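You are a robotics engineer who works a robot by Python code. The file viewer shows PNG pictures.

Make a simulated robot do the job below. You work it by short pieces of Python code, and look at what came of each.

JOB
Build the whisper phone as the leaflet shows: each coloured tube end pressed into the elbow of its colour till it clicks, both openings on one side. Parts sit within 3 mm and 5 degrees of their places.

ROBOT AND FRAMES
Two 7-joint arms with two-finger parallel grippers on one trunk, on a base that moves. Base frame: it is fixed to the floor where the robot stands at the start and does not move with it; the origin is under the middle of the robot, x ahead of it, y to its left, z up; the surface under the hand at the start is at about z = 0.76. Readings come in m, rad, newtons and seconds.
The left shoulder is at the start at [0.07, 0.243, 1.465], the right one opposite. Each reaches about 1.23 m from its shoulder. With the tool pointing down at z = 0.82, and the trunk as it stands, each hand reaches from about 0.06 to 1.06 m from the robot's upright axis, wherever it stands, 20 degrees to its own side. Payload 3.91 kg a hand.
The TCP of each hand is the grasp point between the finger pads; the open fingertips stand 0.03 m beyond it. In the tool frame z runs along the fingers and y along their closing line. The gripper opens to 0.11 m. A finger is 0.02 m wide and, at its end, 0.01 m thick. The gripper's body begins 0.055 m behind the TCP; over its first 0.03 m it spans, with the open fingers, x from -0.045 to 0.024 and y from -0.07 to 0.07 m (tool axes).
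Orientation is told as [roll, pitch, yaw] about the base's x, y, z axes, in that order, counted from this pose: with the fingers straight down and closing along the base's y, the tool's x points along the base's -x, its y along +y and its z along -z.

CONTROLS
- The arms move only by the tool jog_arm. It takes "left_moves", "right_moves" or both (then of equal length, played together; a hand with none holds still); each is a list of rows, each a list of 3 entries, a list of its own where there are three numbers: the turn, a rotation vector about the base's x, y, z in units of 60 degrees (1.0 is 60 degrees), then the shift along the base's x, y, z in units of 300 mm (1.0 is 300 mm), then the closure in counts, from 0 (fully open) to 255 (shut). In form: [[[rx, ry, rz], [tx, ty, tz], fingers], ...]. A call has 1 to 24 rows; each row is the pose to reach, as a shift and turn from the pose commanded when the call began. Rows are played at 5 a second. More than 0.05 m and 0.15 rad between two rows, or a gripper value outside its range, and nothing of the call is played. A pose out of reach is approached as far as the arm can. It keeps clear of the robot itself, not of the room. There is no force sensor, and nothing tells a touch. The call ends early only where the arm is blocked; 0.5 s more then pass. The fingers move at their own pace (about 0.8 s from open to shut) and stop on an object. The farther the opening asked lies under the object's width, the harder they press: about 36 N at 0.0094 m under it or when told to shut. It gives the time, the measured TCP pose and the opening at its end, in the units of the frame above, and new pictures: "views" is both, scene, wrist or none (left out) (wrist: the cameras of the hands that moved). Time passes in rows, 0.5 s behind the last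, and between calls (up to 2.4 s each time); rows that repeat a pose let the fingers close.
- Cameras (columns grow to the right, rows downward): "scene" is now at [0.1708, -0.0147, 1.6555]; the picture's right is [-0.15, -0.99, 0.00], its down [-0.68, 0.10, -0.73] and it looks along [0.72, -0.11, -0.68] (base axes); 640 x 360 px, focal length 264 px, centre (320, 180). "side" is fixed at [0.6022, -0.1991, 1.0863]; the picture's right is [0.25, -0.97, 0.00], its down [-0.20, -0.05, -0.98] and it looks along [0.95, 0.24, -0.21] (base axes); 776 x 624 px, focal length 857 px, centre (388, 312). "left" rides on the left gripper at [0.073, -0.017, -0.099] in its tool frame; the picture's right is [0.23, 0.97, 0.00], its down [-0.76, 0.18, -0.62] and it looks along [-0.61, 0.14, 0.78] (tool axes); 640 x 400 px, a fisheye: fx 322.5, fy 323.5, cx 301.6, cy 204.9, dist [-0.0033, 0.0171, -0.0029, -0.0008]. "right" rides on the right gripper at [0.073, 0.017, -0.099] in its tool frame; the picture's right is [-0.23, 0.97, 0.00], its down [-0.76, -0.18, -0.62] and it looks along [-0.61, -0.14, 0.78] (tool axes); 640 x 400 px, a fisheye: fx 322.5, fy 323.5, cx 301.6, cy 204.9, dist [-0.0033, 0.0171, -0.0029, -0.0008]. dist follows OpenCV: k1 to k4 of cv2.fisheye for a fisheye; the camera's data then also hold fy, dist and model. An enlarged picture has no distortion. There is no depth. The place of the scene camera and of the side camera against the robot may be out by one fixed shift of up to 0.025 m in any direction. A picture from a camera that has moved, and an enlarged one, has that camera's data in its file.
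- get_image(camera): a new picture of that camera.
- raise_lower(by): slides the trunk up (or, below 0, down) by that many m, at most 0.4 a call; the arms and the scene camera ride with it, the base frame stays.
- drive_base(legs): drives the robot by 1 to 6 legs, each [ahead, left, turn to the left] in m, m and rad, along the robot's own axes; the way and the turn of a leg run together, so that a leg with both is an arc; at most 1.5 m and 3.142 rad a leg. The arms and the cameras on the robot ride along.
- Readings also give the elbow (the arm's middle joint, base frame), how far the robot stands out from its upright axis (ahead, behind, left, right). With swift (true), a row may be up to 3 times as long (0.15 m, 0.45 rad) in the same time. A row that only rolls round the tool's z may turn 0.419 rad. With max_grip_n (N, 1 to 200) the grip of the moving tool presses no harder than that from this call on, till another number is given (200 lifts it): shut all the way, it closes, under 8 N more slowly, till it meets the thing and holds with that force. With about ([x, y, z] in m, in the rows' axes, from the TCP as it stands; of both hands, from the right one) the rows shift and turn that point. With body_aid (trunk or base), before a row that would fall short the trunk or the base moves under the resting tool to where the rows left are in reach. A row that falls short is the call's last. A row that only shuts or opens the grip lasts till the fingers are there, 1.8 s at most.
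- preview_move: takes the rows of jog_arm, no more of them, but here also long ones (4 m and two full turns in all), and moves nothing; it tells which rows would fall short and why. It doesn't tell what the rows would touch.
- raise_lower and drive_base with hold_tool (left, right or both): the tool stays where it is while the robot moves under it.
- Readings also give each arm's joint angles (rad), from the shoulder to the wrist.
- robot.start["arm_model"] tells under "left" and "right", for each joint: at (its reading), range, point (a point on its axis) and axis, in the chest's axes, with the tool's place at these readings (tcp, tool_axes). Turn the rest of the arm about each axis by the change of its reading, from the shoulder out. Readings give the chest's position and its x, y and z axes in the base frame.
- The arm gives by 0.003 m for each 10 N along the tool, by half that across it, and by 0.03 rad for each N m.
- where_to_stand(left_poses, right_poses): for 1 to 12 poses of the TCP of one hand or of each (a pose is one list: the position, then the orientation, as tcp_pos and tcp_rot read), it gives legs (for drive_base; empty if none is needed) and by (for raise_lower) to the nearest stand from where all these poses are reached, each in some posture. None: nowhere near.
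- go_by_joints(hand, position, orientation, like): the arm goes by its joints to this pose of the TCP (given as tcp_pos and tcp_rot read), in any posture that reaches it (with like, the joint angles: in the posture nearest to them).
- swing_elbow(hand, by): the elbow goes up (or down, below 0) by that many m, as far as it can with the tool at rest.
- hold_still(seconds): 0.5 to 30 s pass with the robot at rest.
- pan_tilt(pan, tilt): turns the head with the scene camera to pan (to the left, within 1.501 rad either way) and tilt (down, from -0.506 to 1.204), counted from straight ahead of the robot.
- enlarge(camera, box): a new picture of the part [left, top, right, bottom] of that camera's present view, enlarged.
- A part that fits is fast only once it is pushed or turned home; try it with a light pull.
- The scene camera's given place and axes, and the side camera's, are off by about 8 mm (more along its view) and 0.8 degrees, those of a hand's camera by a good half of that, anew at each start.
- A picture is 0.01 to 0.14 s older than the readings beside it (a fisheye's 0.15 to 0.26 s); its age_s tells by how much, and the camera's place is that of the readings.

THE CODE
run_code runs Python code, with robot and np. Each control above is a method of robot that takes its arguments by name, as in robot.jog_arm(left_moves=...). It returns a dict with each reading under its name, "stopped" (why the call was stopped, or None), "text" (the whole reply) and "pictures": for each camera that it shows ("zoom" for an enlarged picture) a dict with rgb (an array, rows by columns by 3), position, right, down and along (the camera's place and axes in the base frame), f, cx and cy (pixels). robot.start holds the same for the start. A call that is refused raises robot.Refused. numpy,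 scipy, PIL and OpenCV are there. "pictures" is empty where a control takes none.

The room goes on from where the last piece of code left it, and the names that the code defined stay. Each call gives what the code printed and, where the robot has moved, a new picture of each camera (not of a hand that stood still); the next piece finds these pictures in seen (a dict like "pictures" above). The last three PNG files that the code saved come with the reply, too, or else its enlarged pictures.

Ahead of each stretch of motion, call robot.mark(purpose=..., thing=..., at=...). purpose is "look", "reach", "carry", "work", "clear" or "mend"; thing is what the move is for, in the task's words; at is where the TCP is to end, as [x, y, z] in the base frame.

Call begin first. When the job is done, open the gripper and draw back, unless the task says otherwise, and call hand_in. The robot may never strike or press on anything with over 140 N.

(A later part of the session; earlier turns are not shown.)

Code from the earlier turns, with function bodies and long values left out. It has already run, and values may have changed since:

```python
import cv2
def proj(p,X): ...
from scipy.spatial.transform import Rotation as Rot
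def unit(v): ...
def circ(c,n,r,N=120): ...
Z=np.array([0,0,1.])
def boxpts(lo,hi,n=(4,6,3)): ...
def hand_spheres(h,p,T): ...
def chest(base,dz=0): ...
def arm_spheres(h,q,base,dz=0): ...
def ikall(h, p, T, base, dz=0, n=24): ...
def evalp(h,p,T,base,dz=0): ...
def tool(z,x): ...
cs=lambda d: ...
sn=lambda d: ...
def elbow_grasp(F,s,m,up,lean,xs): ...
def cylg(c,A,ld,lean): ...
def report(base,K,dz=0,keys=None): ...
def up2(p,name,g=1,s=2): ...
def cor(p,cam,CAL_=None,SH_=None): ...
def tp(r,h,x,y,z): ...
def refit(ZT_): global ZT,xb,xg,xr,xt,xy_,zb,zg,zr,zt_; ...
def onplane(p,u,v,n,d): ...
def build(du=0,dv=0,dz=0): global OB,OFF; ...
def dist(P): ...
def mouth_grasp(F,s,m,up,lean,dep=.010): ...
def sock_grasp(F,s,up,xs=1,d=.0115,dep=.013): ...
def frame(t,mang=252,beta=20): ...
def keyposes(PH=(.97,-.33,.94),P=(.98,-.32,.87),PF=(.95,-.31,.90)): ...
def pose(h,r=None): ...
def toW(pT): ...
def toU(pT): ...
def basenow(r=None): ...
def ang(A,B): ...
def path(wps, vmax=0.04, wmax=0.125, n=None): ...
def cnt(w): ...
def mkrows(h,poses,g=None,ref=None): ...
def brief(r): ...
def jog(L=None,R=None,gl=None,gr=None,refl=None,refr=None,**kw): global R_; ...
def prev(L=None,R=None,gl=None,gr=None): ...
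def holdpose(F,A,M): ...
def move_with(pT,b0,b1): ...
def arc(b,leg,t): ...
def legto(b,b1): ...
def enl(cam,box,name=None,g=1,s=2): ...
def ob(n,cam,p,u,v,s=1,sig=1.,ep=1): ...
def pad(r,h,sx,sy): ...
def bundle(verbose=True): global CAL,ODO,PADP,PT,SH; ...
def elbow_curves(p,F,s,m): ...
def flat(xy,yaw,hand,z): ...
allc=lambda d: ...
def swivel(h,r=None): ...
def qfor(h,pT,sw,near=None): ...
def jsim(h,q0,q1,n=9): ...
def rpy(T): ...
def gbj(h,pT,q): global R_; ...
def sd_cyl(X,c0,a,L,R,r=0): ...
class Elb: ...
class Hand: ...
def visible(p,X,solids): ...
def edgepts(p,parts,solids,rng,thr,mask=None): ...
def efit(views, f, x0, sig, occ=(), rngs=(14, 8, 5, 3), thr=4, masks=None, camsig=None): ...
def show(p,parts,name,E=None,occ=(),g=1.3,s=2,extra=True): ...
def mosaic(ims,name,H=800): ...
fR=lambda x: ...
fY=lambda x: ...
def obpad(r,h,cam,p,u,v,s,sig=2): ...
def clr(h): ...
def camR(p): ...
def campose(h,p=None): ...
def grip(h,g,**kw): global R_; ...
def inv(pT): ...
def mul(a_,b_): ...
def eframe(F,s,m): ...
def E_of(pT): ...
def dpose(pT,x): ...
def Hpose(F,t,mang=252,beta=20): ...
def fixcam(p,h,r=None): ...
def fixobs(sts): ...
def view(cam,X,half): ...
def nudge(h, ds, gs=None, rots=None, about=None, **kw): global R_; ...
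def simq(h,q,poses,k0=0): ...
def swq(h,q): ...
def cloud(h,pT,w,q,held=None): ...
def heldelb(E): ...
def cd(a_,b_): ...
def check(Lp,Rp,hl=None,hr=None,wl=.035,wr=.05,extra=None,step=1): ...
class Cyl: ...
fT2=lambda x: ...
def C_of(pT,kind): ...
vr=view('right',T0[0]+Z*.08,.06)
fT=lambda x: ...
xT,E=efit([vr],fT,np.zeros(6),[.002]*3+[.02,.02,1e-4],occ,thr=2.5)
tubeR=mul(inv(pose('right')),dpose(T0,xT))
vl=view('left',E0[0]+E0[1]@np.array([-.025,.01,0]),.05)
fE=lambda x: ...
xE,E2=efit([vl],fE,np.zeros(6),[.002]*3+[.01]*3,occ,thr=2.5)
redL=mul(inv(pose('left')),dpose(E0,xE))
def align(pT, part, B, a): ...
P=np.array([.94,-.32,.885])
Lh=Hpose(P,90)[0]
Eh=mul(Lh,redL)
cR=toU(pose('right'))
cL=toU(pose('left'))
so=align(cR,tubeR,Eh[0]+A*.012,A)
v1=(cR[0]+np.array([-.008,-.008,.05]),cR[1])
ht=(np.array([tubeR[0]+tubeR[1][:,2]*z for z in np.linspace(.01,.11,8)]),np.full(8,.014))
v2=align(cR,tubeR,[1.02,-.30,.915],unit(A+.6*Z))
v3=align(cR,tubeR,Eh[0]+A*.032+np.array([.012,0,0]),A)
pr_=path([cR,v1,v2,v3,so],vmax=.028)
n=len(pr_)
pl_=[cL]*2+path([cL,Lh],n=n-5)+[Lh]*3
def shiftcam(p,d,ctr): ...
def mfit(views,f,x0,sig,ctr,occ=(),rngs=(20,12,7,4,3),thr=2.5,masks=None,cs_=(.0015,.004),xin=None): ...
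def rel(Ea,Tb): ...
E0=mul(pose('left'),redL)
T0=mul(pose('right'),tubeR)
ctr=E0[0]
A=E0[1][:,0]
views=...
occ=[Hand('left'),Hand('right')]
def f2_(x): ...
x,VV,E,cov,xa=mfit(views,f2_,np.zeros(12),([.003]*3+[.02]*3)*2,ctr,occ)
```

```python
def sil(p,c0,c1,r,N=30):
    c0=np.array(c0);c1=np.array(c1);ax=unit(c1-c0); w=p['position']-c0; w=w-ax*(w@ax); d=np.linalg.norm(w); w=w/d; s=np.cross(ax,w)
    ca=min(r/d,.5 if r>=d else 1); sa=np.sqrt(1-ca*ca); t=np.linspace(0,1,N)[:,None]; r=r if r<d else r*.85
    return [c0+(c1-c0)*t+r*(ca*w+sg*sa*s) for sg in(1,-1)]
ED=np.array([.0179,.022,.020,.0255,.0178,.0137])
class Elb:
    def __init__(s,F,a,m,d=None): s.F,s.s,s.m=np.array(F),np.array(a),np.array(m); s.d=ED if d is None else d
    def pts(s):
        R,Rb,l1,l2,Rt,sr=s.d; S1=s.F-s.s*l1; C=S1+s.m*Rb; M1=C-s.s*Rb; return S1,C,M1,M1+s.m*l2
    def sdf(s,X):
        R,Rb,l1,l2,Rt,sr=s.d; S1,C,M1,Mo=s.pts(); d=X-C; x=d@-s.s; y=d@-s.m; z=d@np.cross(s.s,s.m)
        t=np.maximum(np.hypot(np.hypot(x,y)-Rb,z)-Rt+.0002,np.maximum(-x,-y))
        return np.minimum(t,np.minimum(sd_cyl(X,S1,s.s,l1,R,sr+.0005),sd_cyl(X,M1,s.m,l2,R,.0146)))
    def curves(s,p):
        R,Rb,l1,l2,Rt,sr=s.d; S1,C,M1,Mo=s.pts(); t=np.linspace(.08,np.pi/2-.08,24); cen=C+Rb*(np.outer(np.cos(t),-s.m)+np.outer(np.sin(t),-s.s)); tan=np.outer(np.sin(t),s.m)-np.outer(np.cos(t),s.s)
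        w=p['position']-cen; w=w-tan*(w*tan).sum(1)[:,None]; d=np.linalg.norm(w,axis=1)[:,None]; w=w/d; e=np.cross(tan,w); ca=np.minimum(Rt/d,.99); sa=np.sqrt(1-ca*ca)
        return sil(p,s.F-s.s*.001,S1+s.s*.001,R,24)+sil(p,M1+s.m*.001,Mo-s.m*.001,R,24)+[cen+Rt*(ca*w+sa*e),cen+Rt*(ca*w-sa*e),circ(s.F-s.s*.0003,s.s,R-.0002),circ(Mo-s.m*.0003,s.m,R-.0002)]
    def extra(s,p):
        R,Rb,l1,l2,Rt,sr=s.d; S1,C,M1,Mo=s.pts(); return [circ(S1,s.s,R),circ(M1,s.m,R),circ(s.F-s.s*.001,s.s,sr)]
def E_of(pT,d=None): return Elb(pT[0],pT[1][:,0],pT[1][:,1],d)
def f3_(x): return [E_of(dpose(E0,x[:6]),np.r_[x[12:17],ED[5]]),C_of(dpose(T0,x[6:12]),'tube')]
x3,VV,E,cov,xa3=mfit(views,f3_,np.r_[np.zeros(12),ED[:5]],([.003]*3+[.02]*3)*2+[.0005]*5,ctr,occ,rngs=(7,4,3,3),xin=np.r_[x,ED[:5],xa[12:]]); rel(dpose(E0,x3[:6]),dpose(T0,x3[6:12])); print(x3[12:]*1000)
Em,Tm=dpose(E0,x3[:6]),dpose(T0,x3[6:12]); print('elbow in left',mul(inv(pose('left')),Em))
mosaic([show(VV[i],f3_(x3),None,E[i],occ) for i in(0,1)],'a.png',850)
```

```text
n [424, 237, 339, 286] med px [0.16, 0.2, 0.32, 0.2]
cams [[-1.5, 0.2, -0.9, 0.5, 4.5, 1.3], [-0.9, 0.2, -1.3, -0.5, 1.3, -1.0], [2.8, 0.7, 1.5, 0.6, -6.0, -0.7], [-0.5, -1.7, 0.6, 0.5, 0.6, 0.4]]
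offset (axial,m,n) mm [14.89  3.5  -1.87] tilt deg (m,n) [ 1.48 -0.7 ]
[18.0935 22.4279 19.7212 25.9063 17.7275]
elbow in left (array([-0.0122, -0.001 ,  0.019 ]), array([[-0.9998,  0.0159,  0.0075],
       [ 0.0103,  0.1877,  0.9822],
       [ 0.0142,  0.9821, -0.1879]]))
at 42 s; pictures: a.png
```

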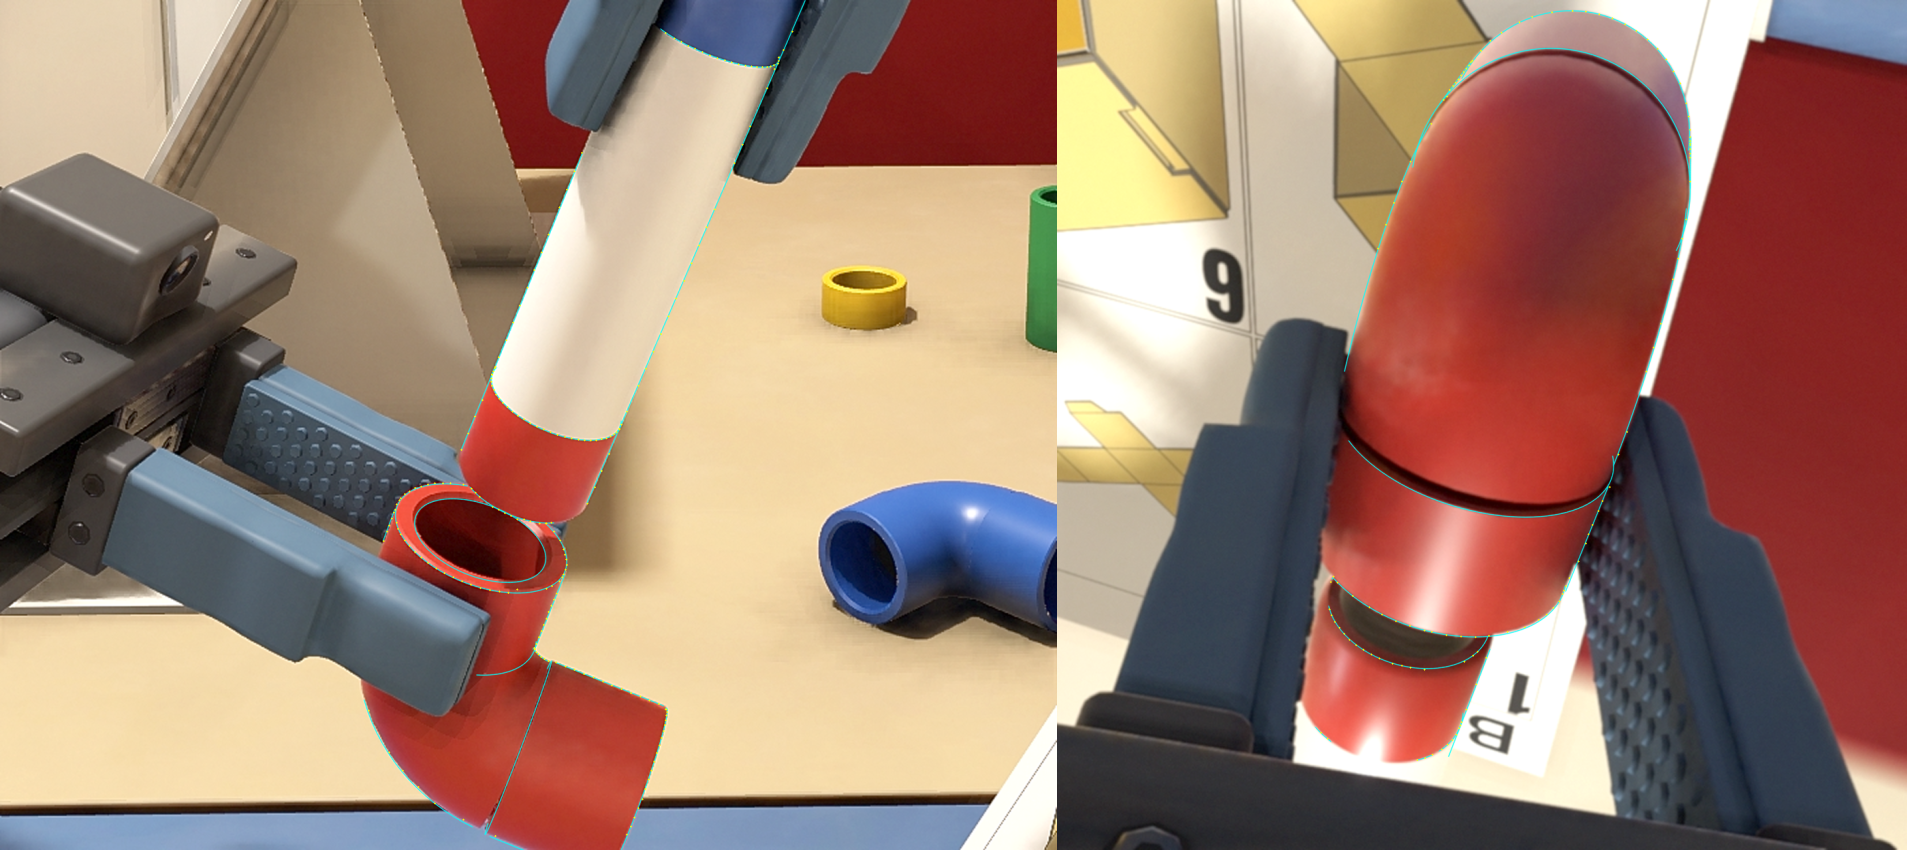

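```python
ED[:5]=x3[12:]
def movepart(h,cur,B,a,n=3,roll=None):
    # shift and turn the commanded pose so that the measured part frame cur goes to base B, axis a
    ax=np.cross(cur[1][:,2],a); w=ax/max(np.linalg.norm(ax),1e-12)*np.arcsin(min(1,np.linalg.norm(ax))); p=pose(h)[0]
    fr=np.linspace(0,1,n+1)[1:]; ds=[cur[0]+(B-cur[0])*f+Rot.from_rotvec(w*f).apply(p-cur[0])-p for f in fr]
    return nudge(h,ds,rots=[w*f for f in fr])
redL=mul(inv(pose('left')),Em); A=Em[1][:,0]
robot.mark(purpose="work",thing="tube (press its red end into the red elbow)",at=(pose('right')[0]-A*.035).tolist())
r=movepart('right',Tm,Em[0]+A*.003,A)
def meas_tube(ax,showit=True):
    global Em,Tm,views,E0,T0
    E0=Em; A=E0[1][:,0]; T0=(E0[0]+A*ax,tool(A,E0[1][:,1])); ctr=E0[0]
    views=[view('side',ctr+A*.02,.08),view('left',ctr-A*.01+E0[1][:,1]*.01,.055),view('right',ctr+A*.045,.055),view('scene',ctr+A*.03,.07)]; occ=[Hand('left'),Hand('right')]
    x,VV,E,cov,xa=mfit(views,f2_,np.zeros(12),([.002]*3+[.02]*3)*2,ctr,occ,cs_=(.002,.004)); Em,Tm=dpose(E0,x[:6]),dpose(T0,x[6:]); rel(Em,Tm)
    mosaic([show(VV[i],f2_(x),None,E[i],occ) for i in(0,1)],'a.png',700); mosaic([show(VV[i],f2_(x),None,E[i],occ) for i in(2,3)],'b.png',600); return VV
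```

```text
moved mm [ 8.035  10.9639 -8.5   ] asked [ 4.9605  9.4192 -8.647 ]
t 42.9 stopped None
left uvz [ 0.9478 -0.2987  0.8794] rot [-0.01, -1.221, -1.629] w 0.0344 q [0.166, 0.134, -1.173, 1.73, -0.084, -0.459, 0.309] elb [1.2155 0.3314 0.9345]
right uvz [ 0.9303 -0.3562  0.9861] rot [0.354, -0.351, 0.322] w 0.0259 q [1.304, 1.398, -1.957, 2.114, 1.686, -0.805, -0.461] elb [ 0.447  -0.3849  1.4205]
at 43 s; pictures: scene, right, side
```

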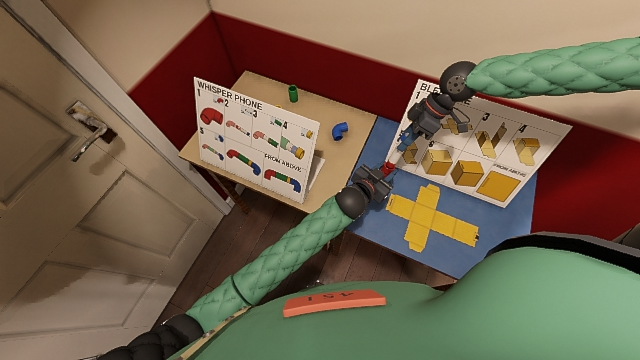

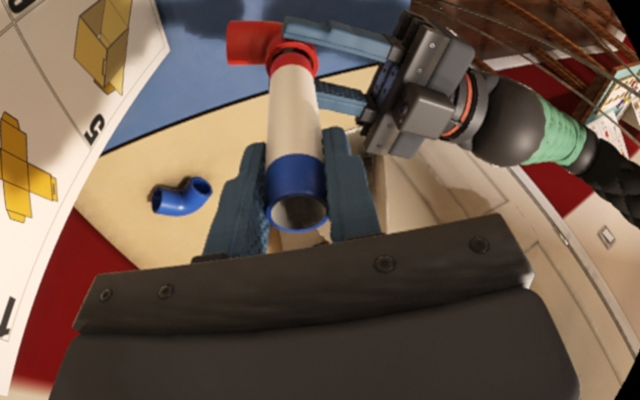

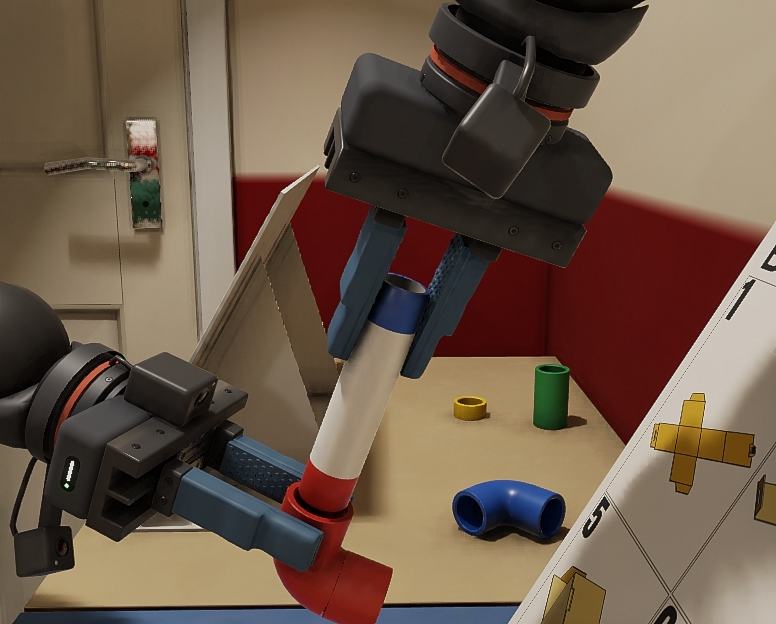

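```python
VV=meas_tube(.003)
```

```text
n [399, 188, 310, 279] med px [0.22, 0.31, 0.28, 0.2]
cams [[-1.4, 0.6, -0.4, 2.0, 3.9, 0.9], [-0.2, 0.9, -1.1, -0.8, 2.4, -1.0], [0.5, -1.0, 1.5, -0.7, -5.2, 0.6], [0.2, -1.6, -0.2, -0.4, -1.1, -0.4]]
offset (axial,m,n) mm [2.67 0.48 0.17] tilt deg (m,n) [-0.12  0.13]
at 43 s; pictures: a.png, b.png
```

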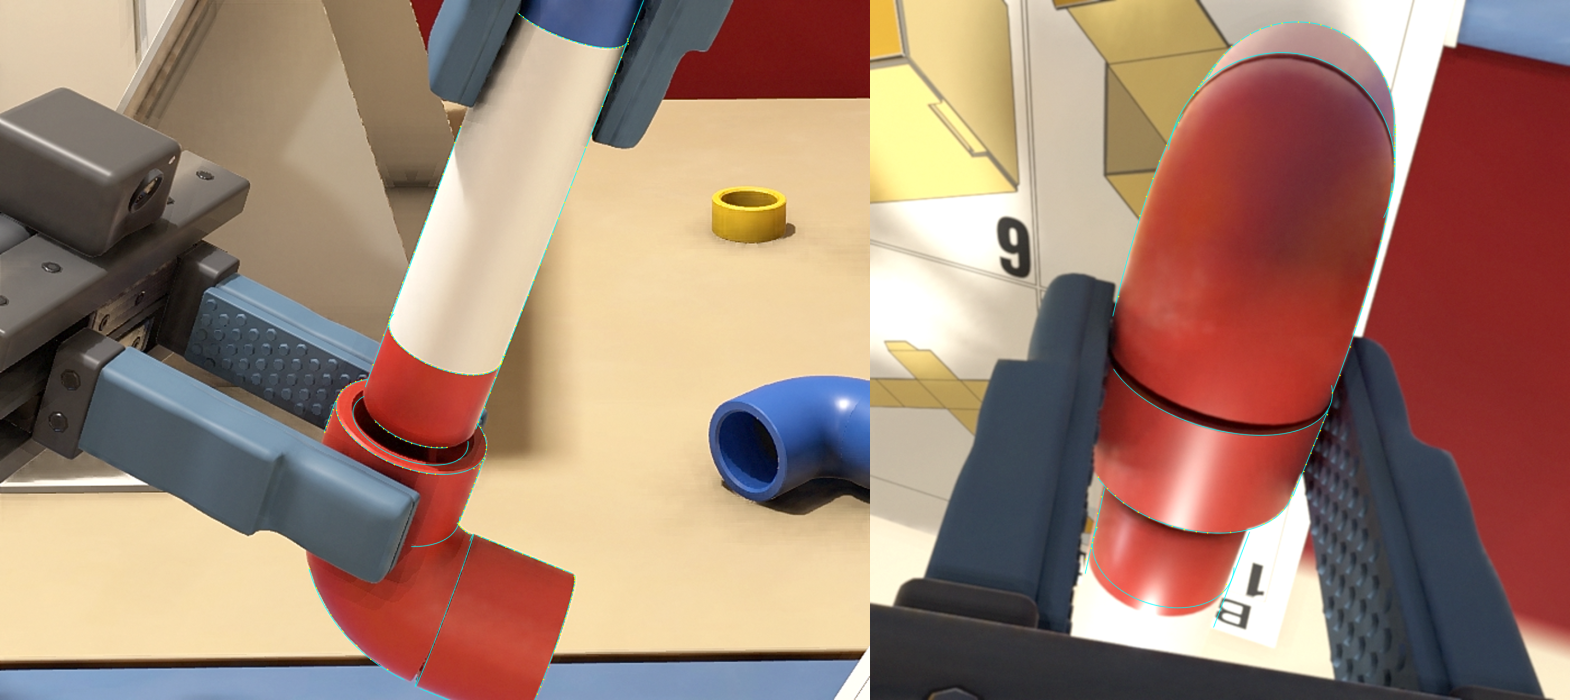

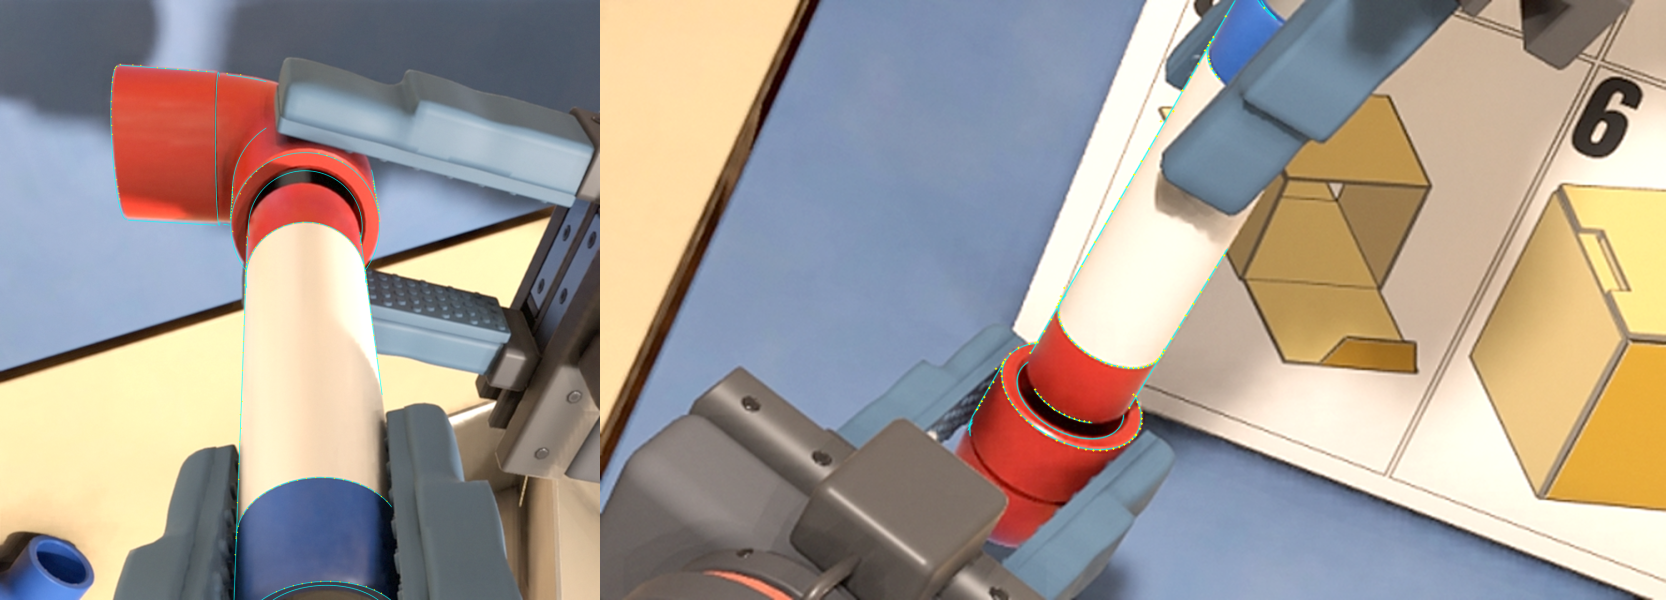

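```python
A=Em[1][:,0]; A0=A.copy(); Em0=(Em[0].copy(),Em[1].copy()); Tm0=(Tm[0].copy(),Tm[1].copy()); d0=Em[1].T@(Tm[0]-Em[0]); lat=-(Em[1][:,1]*d0[1]+Em[1][:,2]*d0[2])
CMD=.020
r=nudge('right',[lat-A*(d0[0]+z) for z in(0,.004,.009,.014,.018,CMD)])
def state(ax):
    VV=meas_tube(ax); print('elbow moved',(Em0[1].T@(Em[0]-Em0[0])*1000).round(1),'tube moved',(Em0[1].T@(Tm[0]-Tm0[0])*1000).round(1))
    s_=[C for C in(mul(inv((VV[1]['position'],np.c_[VV[1]['right'],VV[1]['down'],VV[1]['along']])),Em),mul(inv((VV[2]['position'],np.c_[VV[2]['right'],VV[2]['down'],VV[2]['along']])),Tm))]
    print('elbow in left cam',(s_[0][0]*1000).round(1),s_[0][1][:,0].round(3),'tube in right cam',(s_[1][0]*1000).round(1),s_[1][1][:,2].round(3))
print('before: elbow in left cam',(mul(inv((VV[1]['position'],np.c_[VV[1]['right'],VV[1]['down'],VV[1]['along']])),Em)[0]*1000).round(1),'tube in right cam',(mul(inv((VV[2]['position'],np.c_[VV[2]['right'],VV[2]['down'],VV[2]['along']])),Tm)[0]*1000).round(1))
```

```text
moved mm [  0.0715   8.0278 -19.1   ] asked [  2.1108   8.222  -21.0262]
t 44.6 stopped None
left uvz [ 0.9479 -0.2978  0.8784] rot [-0.012, -1.218, -1.629] w 0.0344 q [0.166, 0.136, -1.173, 1.73, -0.084, -0.461, 0.309] elb [1.2148 0.3317 0.9347]
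right uvz [ 0.9304 -0.3482  0.967 ] rot [0.352, -0.348, 0.322] w 0.0259 q [1.274, 1.375, -1.965, 2.105, 1.651, -0.768, -0.442] elb [ 0.4568 -0.3935  1.413 ]
before: elbow in left cam [  0.6  -4.  150.2] tube in right cam [ -6.7 -89.2 200.6]
at 45 s; pictures: scene, right, side
```

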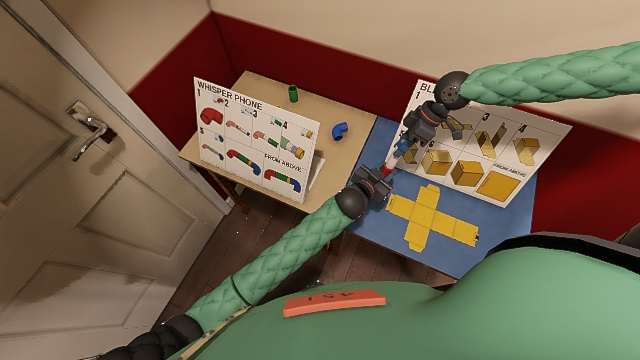

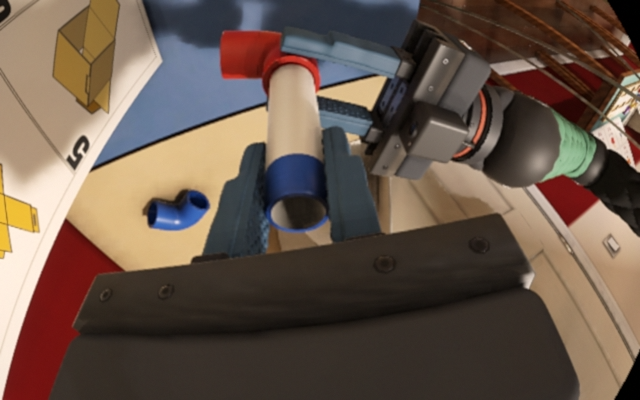

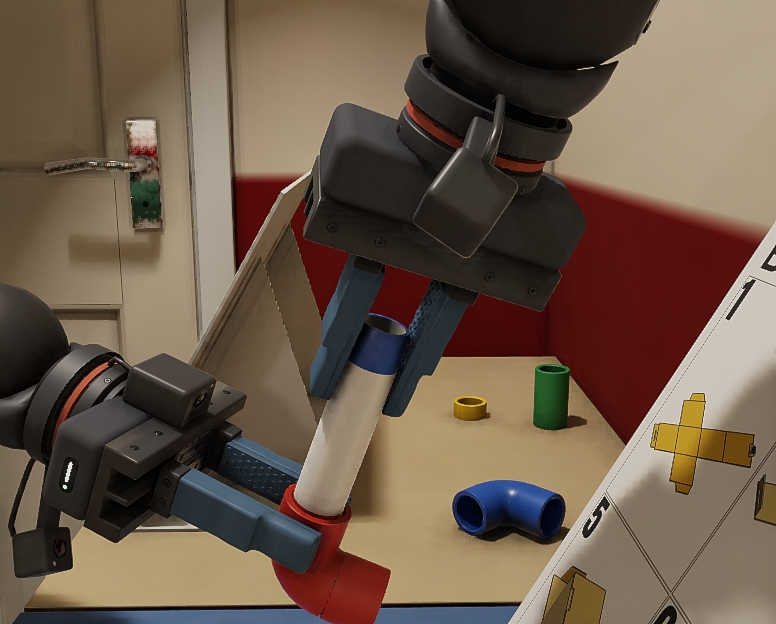

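```python
state(-.017)
def junction(X,name='c.png'):
    p=view('side',X,.03); up2(p,name,1.5,1)
junction(Em[0])
```

```text
n [413, 180, 400, 280] med px [0.18, 0.28, 0.22, 0.16]
cams [[-1.6, 0.1, 0.4, 0.7, 2.6, 0.8], [-0.3, 0.5, -0.1, 0.3, 0.4, 0.3], [2.3, 0.2, 0.9, -0.6, -3.6, -1.2], [-0.0, -2.4, 0.4, -0.3, 0.5, 0.0]]
offset (axial,m,n) mm [-18.5   -0.27  -0.09] tilt deg (m,n) [-0.37  0.37]
elbow moved [-0.3 -0.4 -0.1] tube moved [-21.5  -1.1  -0.4]
elbow in left cam [  0.6  -4.1 150.2] [-0.23   0.751  0.619] tube in right cam [ -6.7 -89.1 200.4] [ 0.046  0.771 -0.635]
at 45 s; pictures: a.png, b.png, c.png
```

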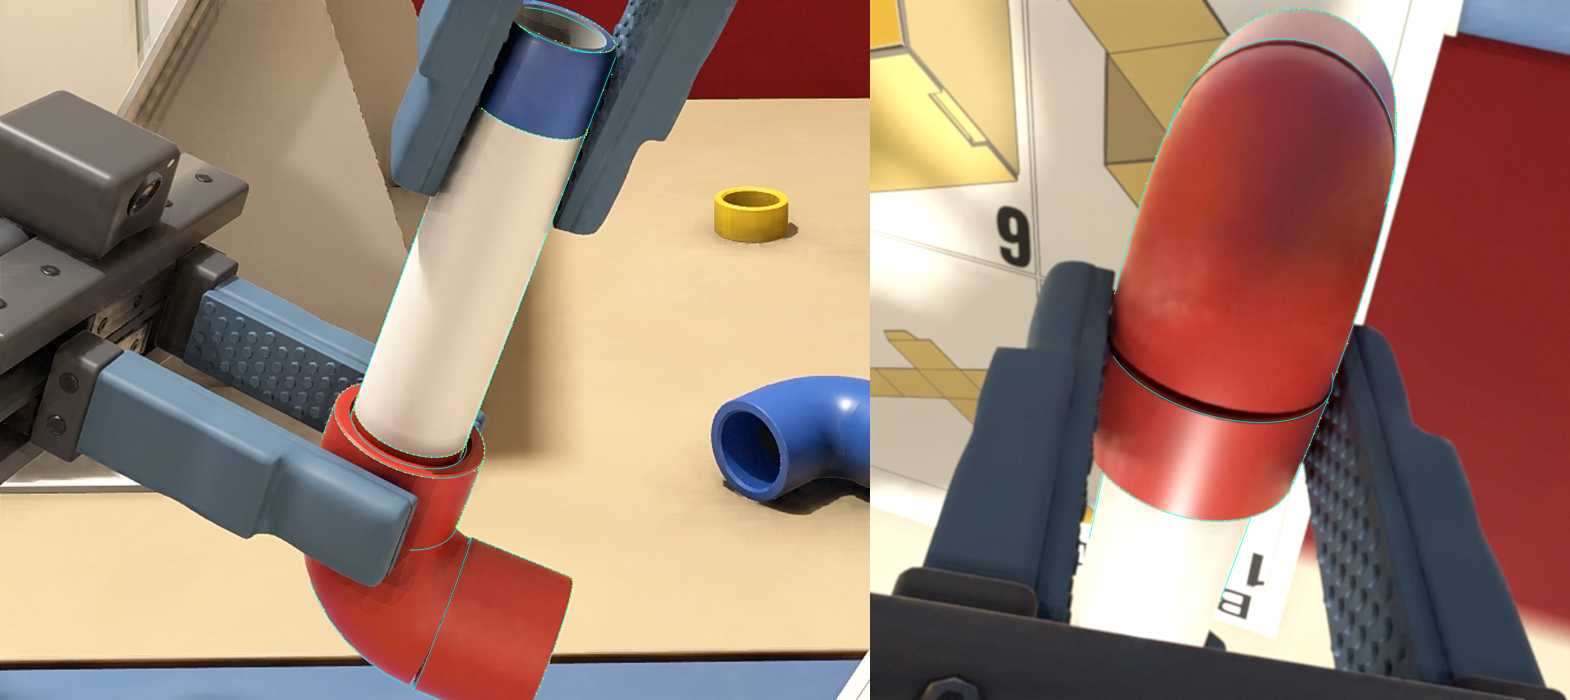

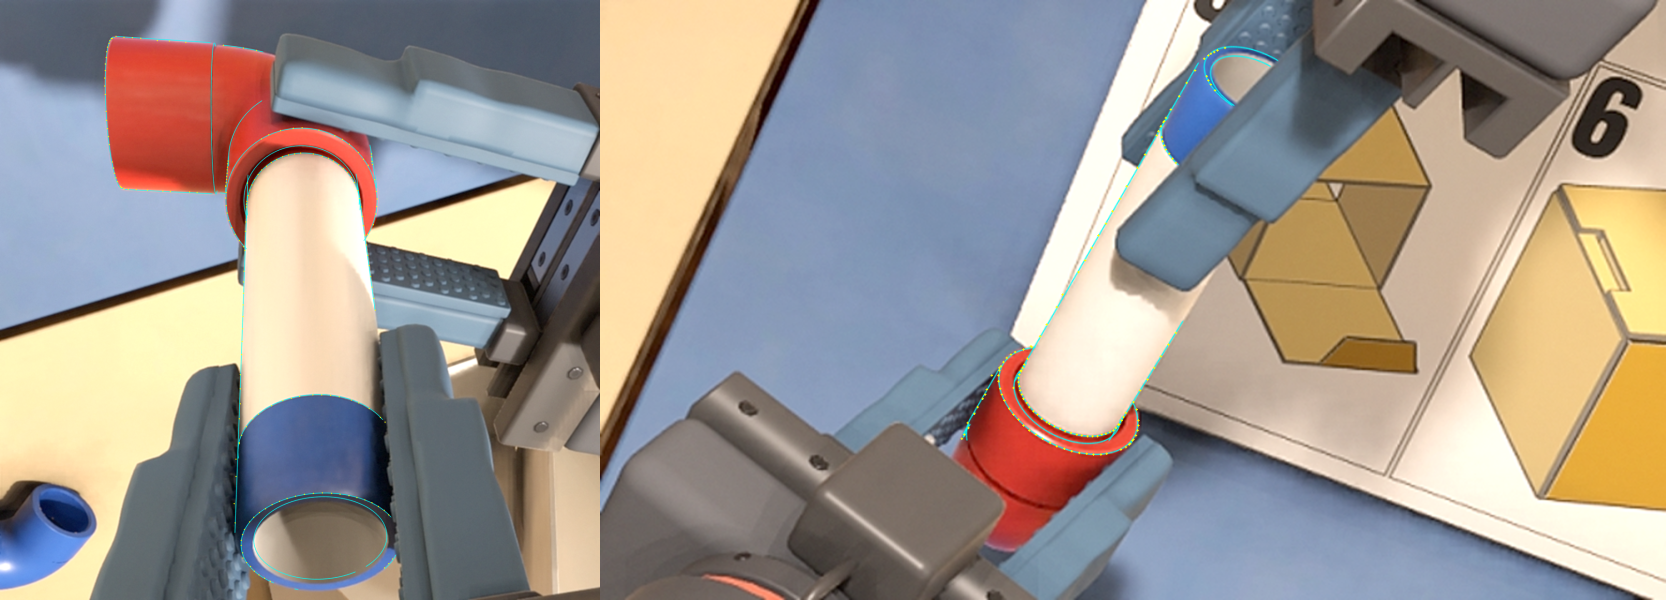

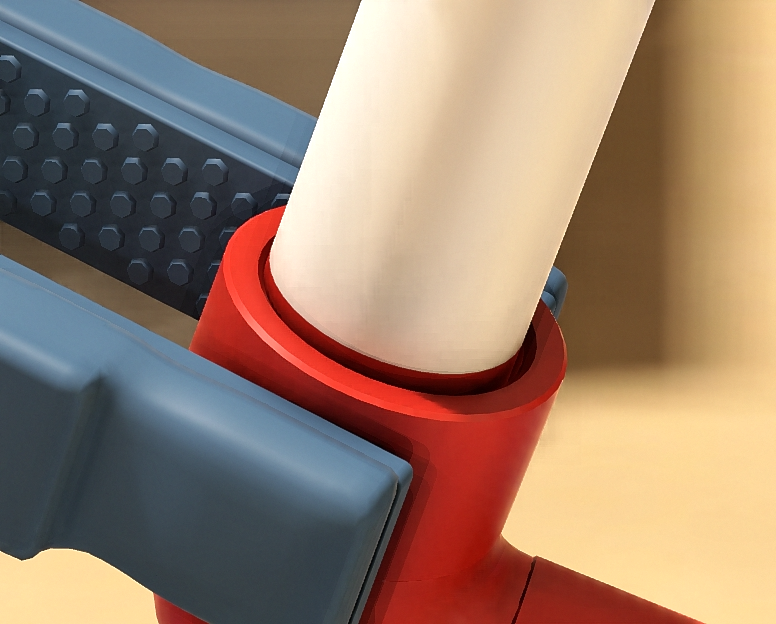

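```python
r=nudge('right',[-A0*z for z in(.002,.004,.006)]); CMD+=.006
state(-.0195); junction(Em[0])
```

```text
moved mm [ 3.3008  0.8152 -2.    ] asked [ 0.5882  2.0529 -5.6071]
t 45.6 stopped None
left uvz [ 0.9477 -0.2982  0.8761] rot [-0.017, -1.216, -1.624] w 0.0344 q [0.164, 0.138, -1.173, 1.728, -0.084, -0.459, 0.309] elb [1.2148 0.3295 0.9361]
right uvz [ 0.9337 -0.3474  0.965 ] rot [0.35, -0.352, 0.324] w 0.0259 q [1.267, 1.372, -1.965, 2.101, 1.649, -0.761, -0.445] elb [ 0.455  -0.3933  1.4109]
n [414, 176, 405, 262] med px [0.15, 0.32, 0.23, 0.16]
cams [[-1.3, 0.1, 0.7, -0.1, 1.8, 0.8], [0.4, 1.4, 0.9, 0.1, -0.1, 0.5], [-0.5, -0.6, 0.6, 0.4, -2.4, -1.5], [0.3, -2.5, 0.6, 0.1, 0.6, 0.1]]
offset (axial,m,n) mm [-19.45  -0.02   0.01] tilt deg (m,n) [0.1  0.01]
elbow moved [-1.9 -0.6  0.4] tube moved [-24.   -1.    0.2]
elbow in left cam [  0.6  -4.  149.9] [-0.229  0.758  0.611] tube in right cam [ -6.7 -89.2 200.5] [ 0.046  0.771 -0.635]
at 46 s; pictures: scene, side, a.png, b.png, c.png
```

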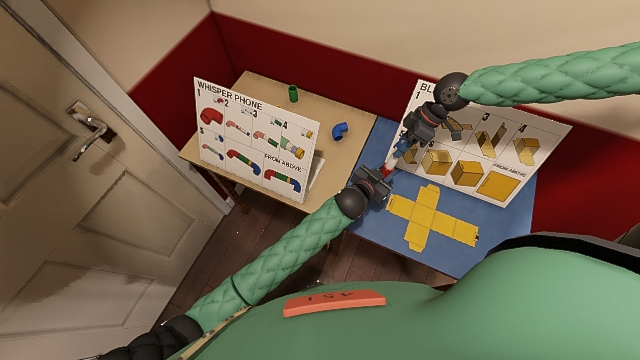

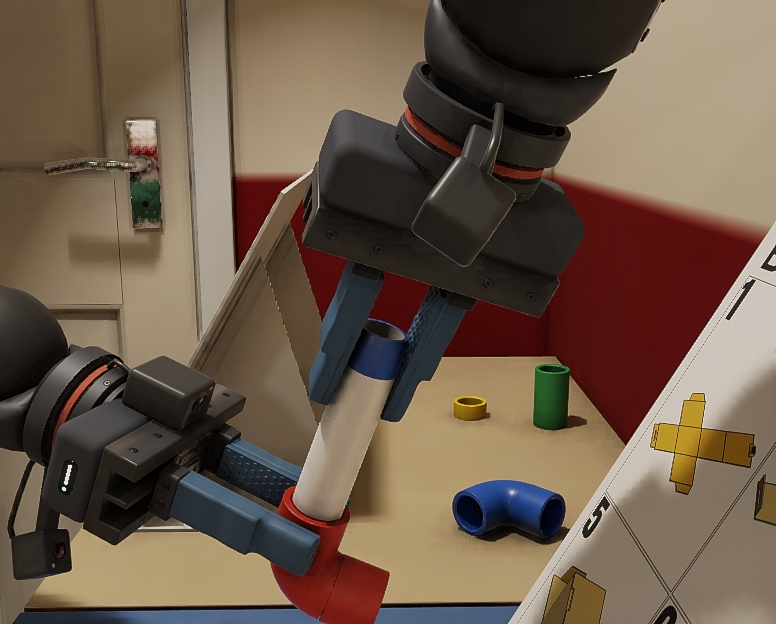

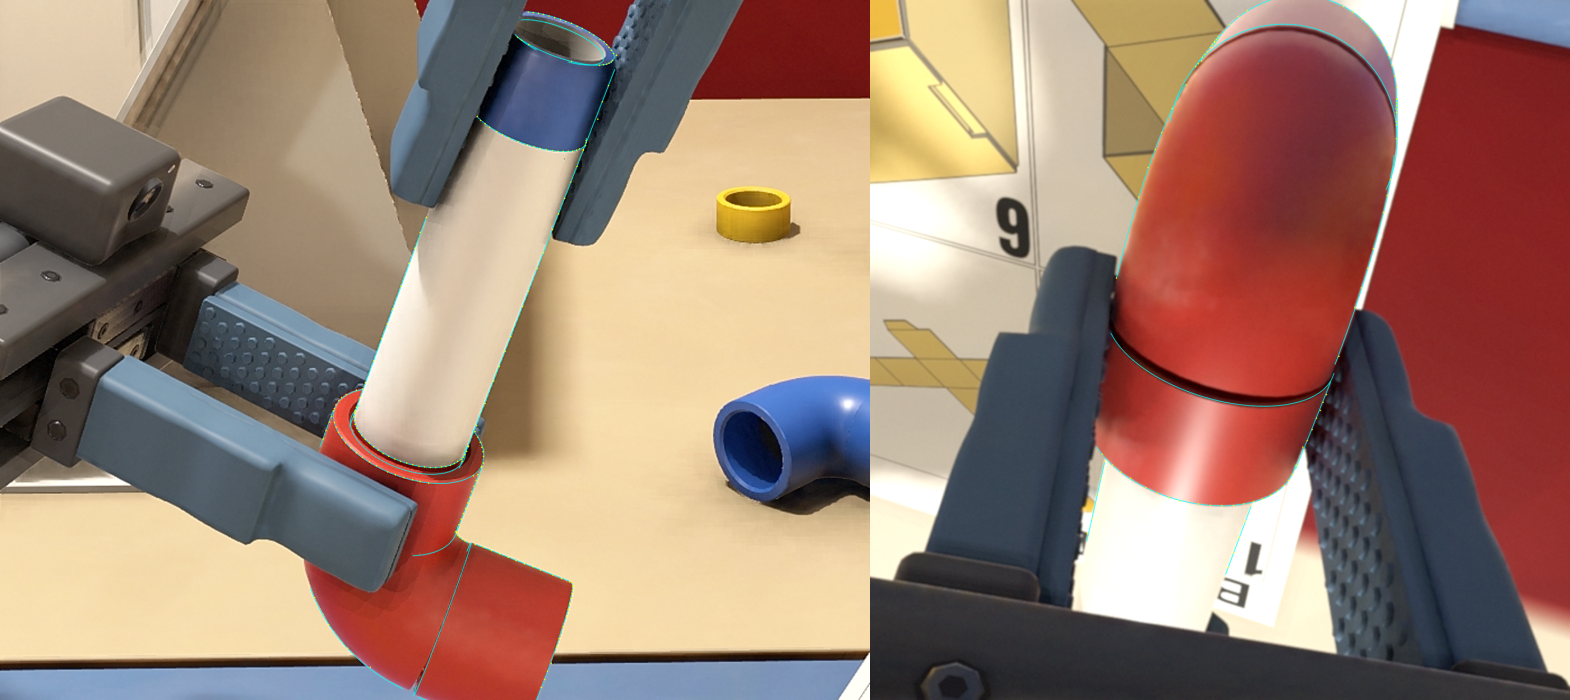

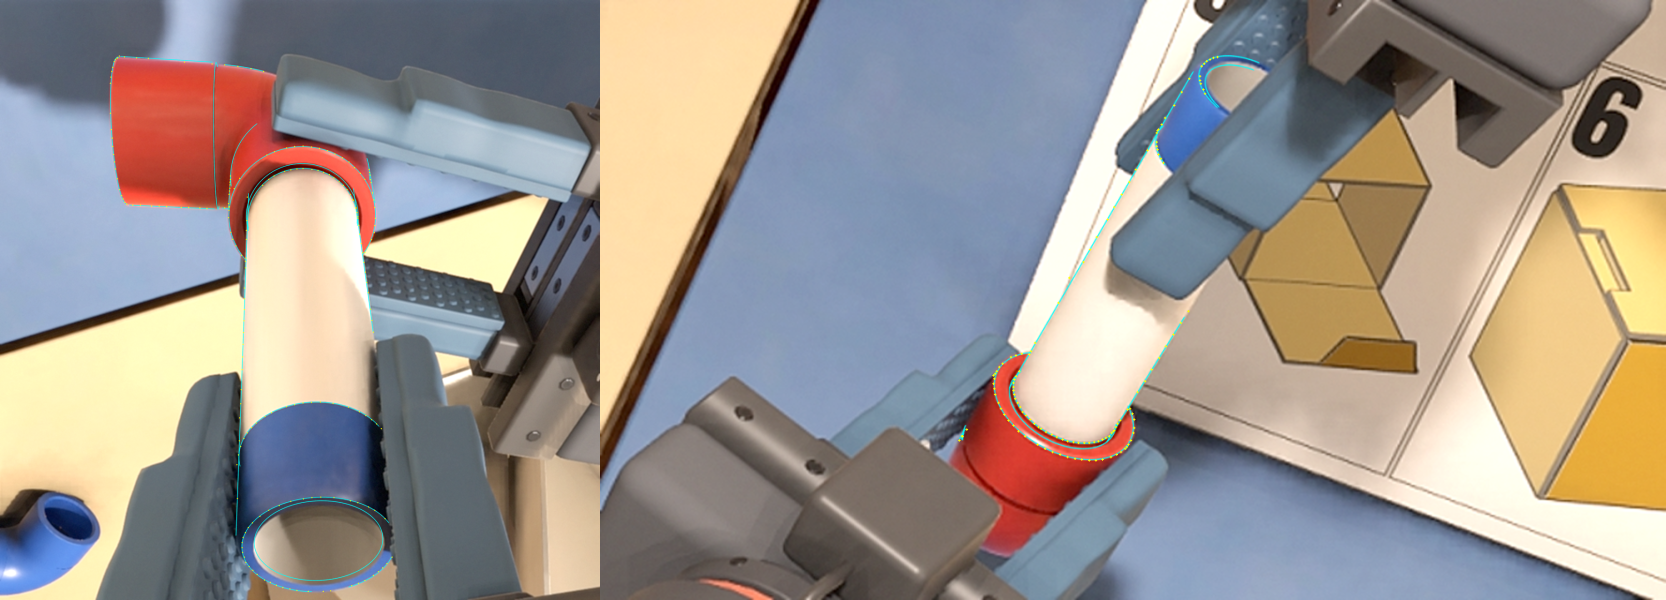

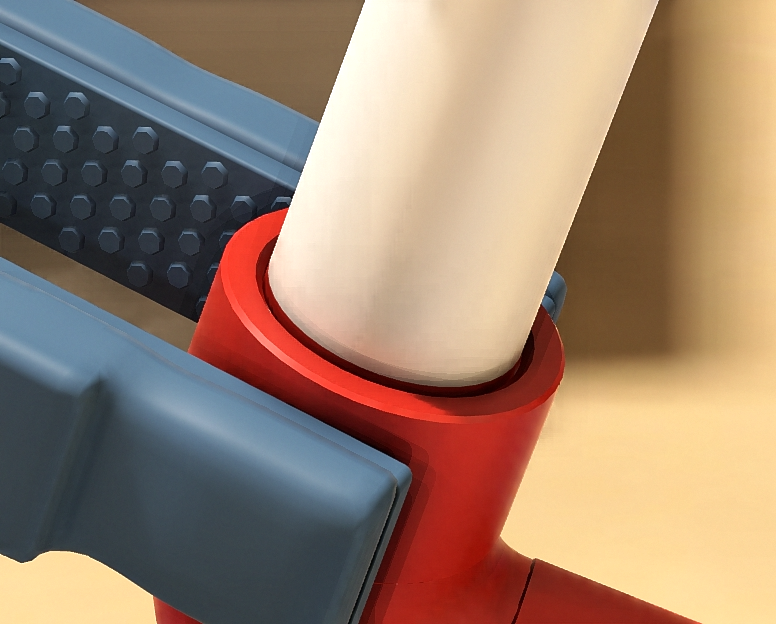

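```python
robot.mark(purpose="work",thing="tube (light pull to check the click)",at=(pose('right')[0]+A0*.005).tolist())
r=nudge('right',[A0*z for z in(.004,.0075,.010)]); CMD-=.010
state(-.019)
```

```text
moved mm [-2.9902 -2.4411  4.    ] asked [-0.9803 -3.4216  9.3452]
t 46.6 stopped None
left uvz [ 0.9476 -0.2987  0.8809] rot [-0.013, -1.223, -1.623] w 0.0344 q [0.166, 0.134, -1.171, 1.731, -0.084, -0.459, 0.309] elb [1.2104 0.3333 0.9381]
right uvz [ 0.9307 -0.3498  0.969 ] rot [0.347, -0.349, 0.325] w 0.0259 q [1.271, 1.377, -1.958, 2.107, 1.646, -0.77, -0.44] elb [ 0.456  -0.3886  1.4162]
n [416, 194, 380, 256] med px [0.2, 0.33, 0.22, 0.13]
cams [[-1.6, 0.8, -1.1, 0.8, 2.4, 0.7], [0.1, 0.9, -1.7, 0.0, -0.0, 0.1], [1.8, 1.6, -1.0, 0.0, -3.0, -1.1], [0.2, -1.1, -0.5, -0.5, 0.6, 0.1]]
offset (axial,m,n) mm [-19.43  -0.03  -0.02] tilt deg (m,n) [0.22 0.06]
elbow moved [ 0.7 -0.4  0.3] tube moved [-21.4  -0.7   0. ]
elbow in left cam [  0.6  -4.  150. ] [-0.229  0.757  0.612] tube in right cam [ -6.6 -89.2 200.5] [ 0.046  0.771 -0.635]
at 47 s; pictures: scene, right, left, side, a.png, b.png
```

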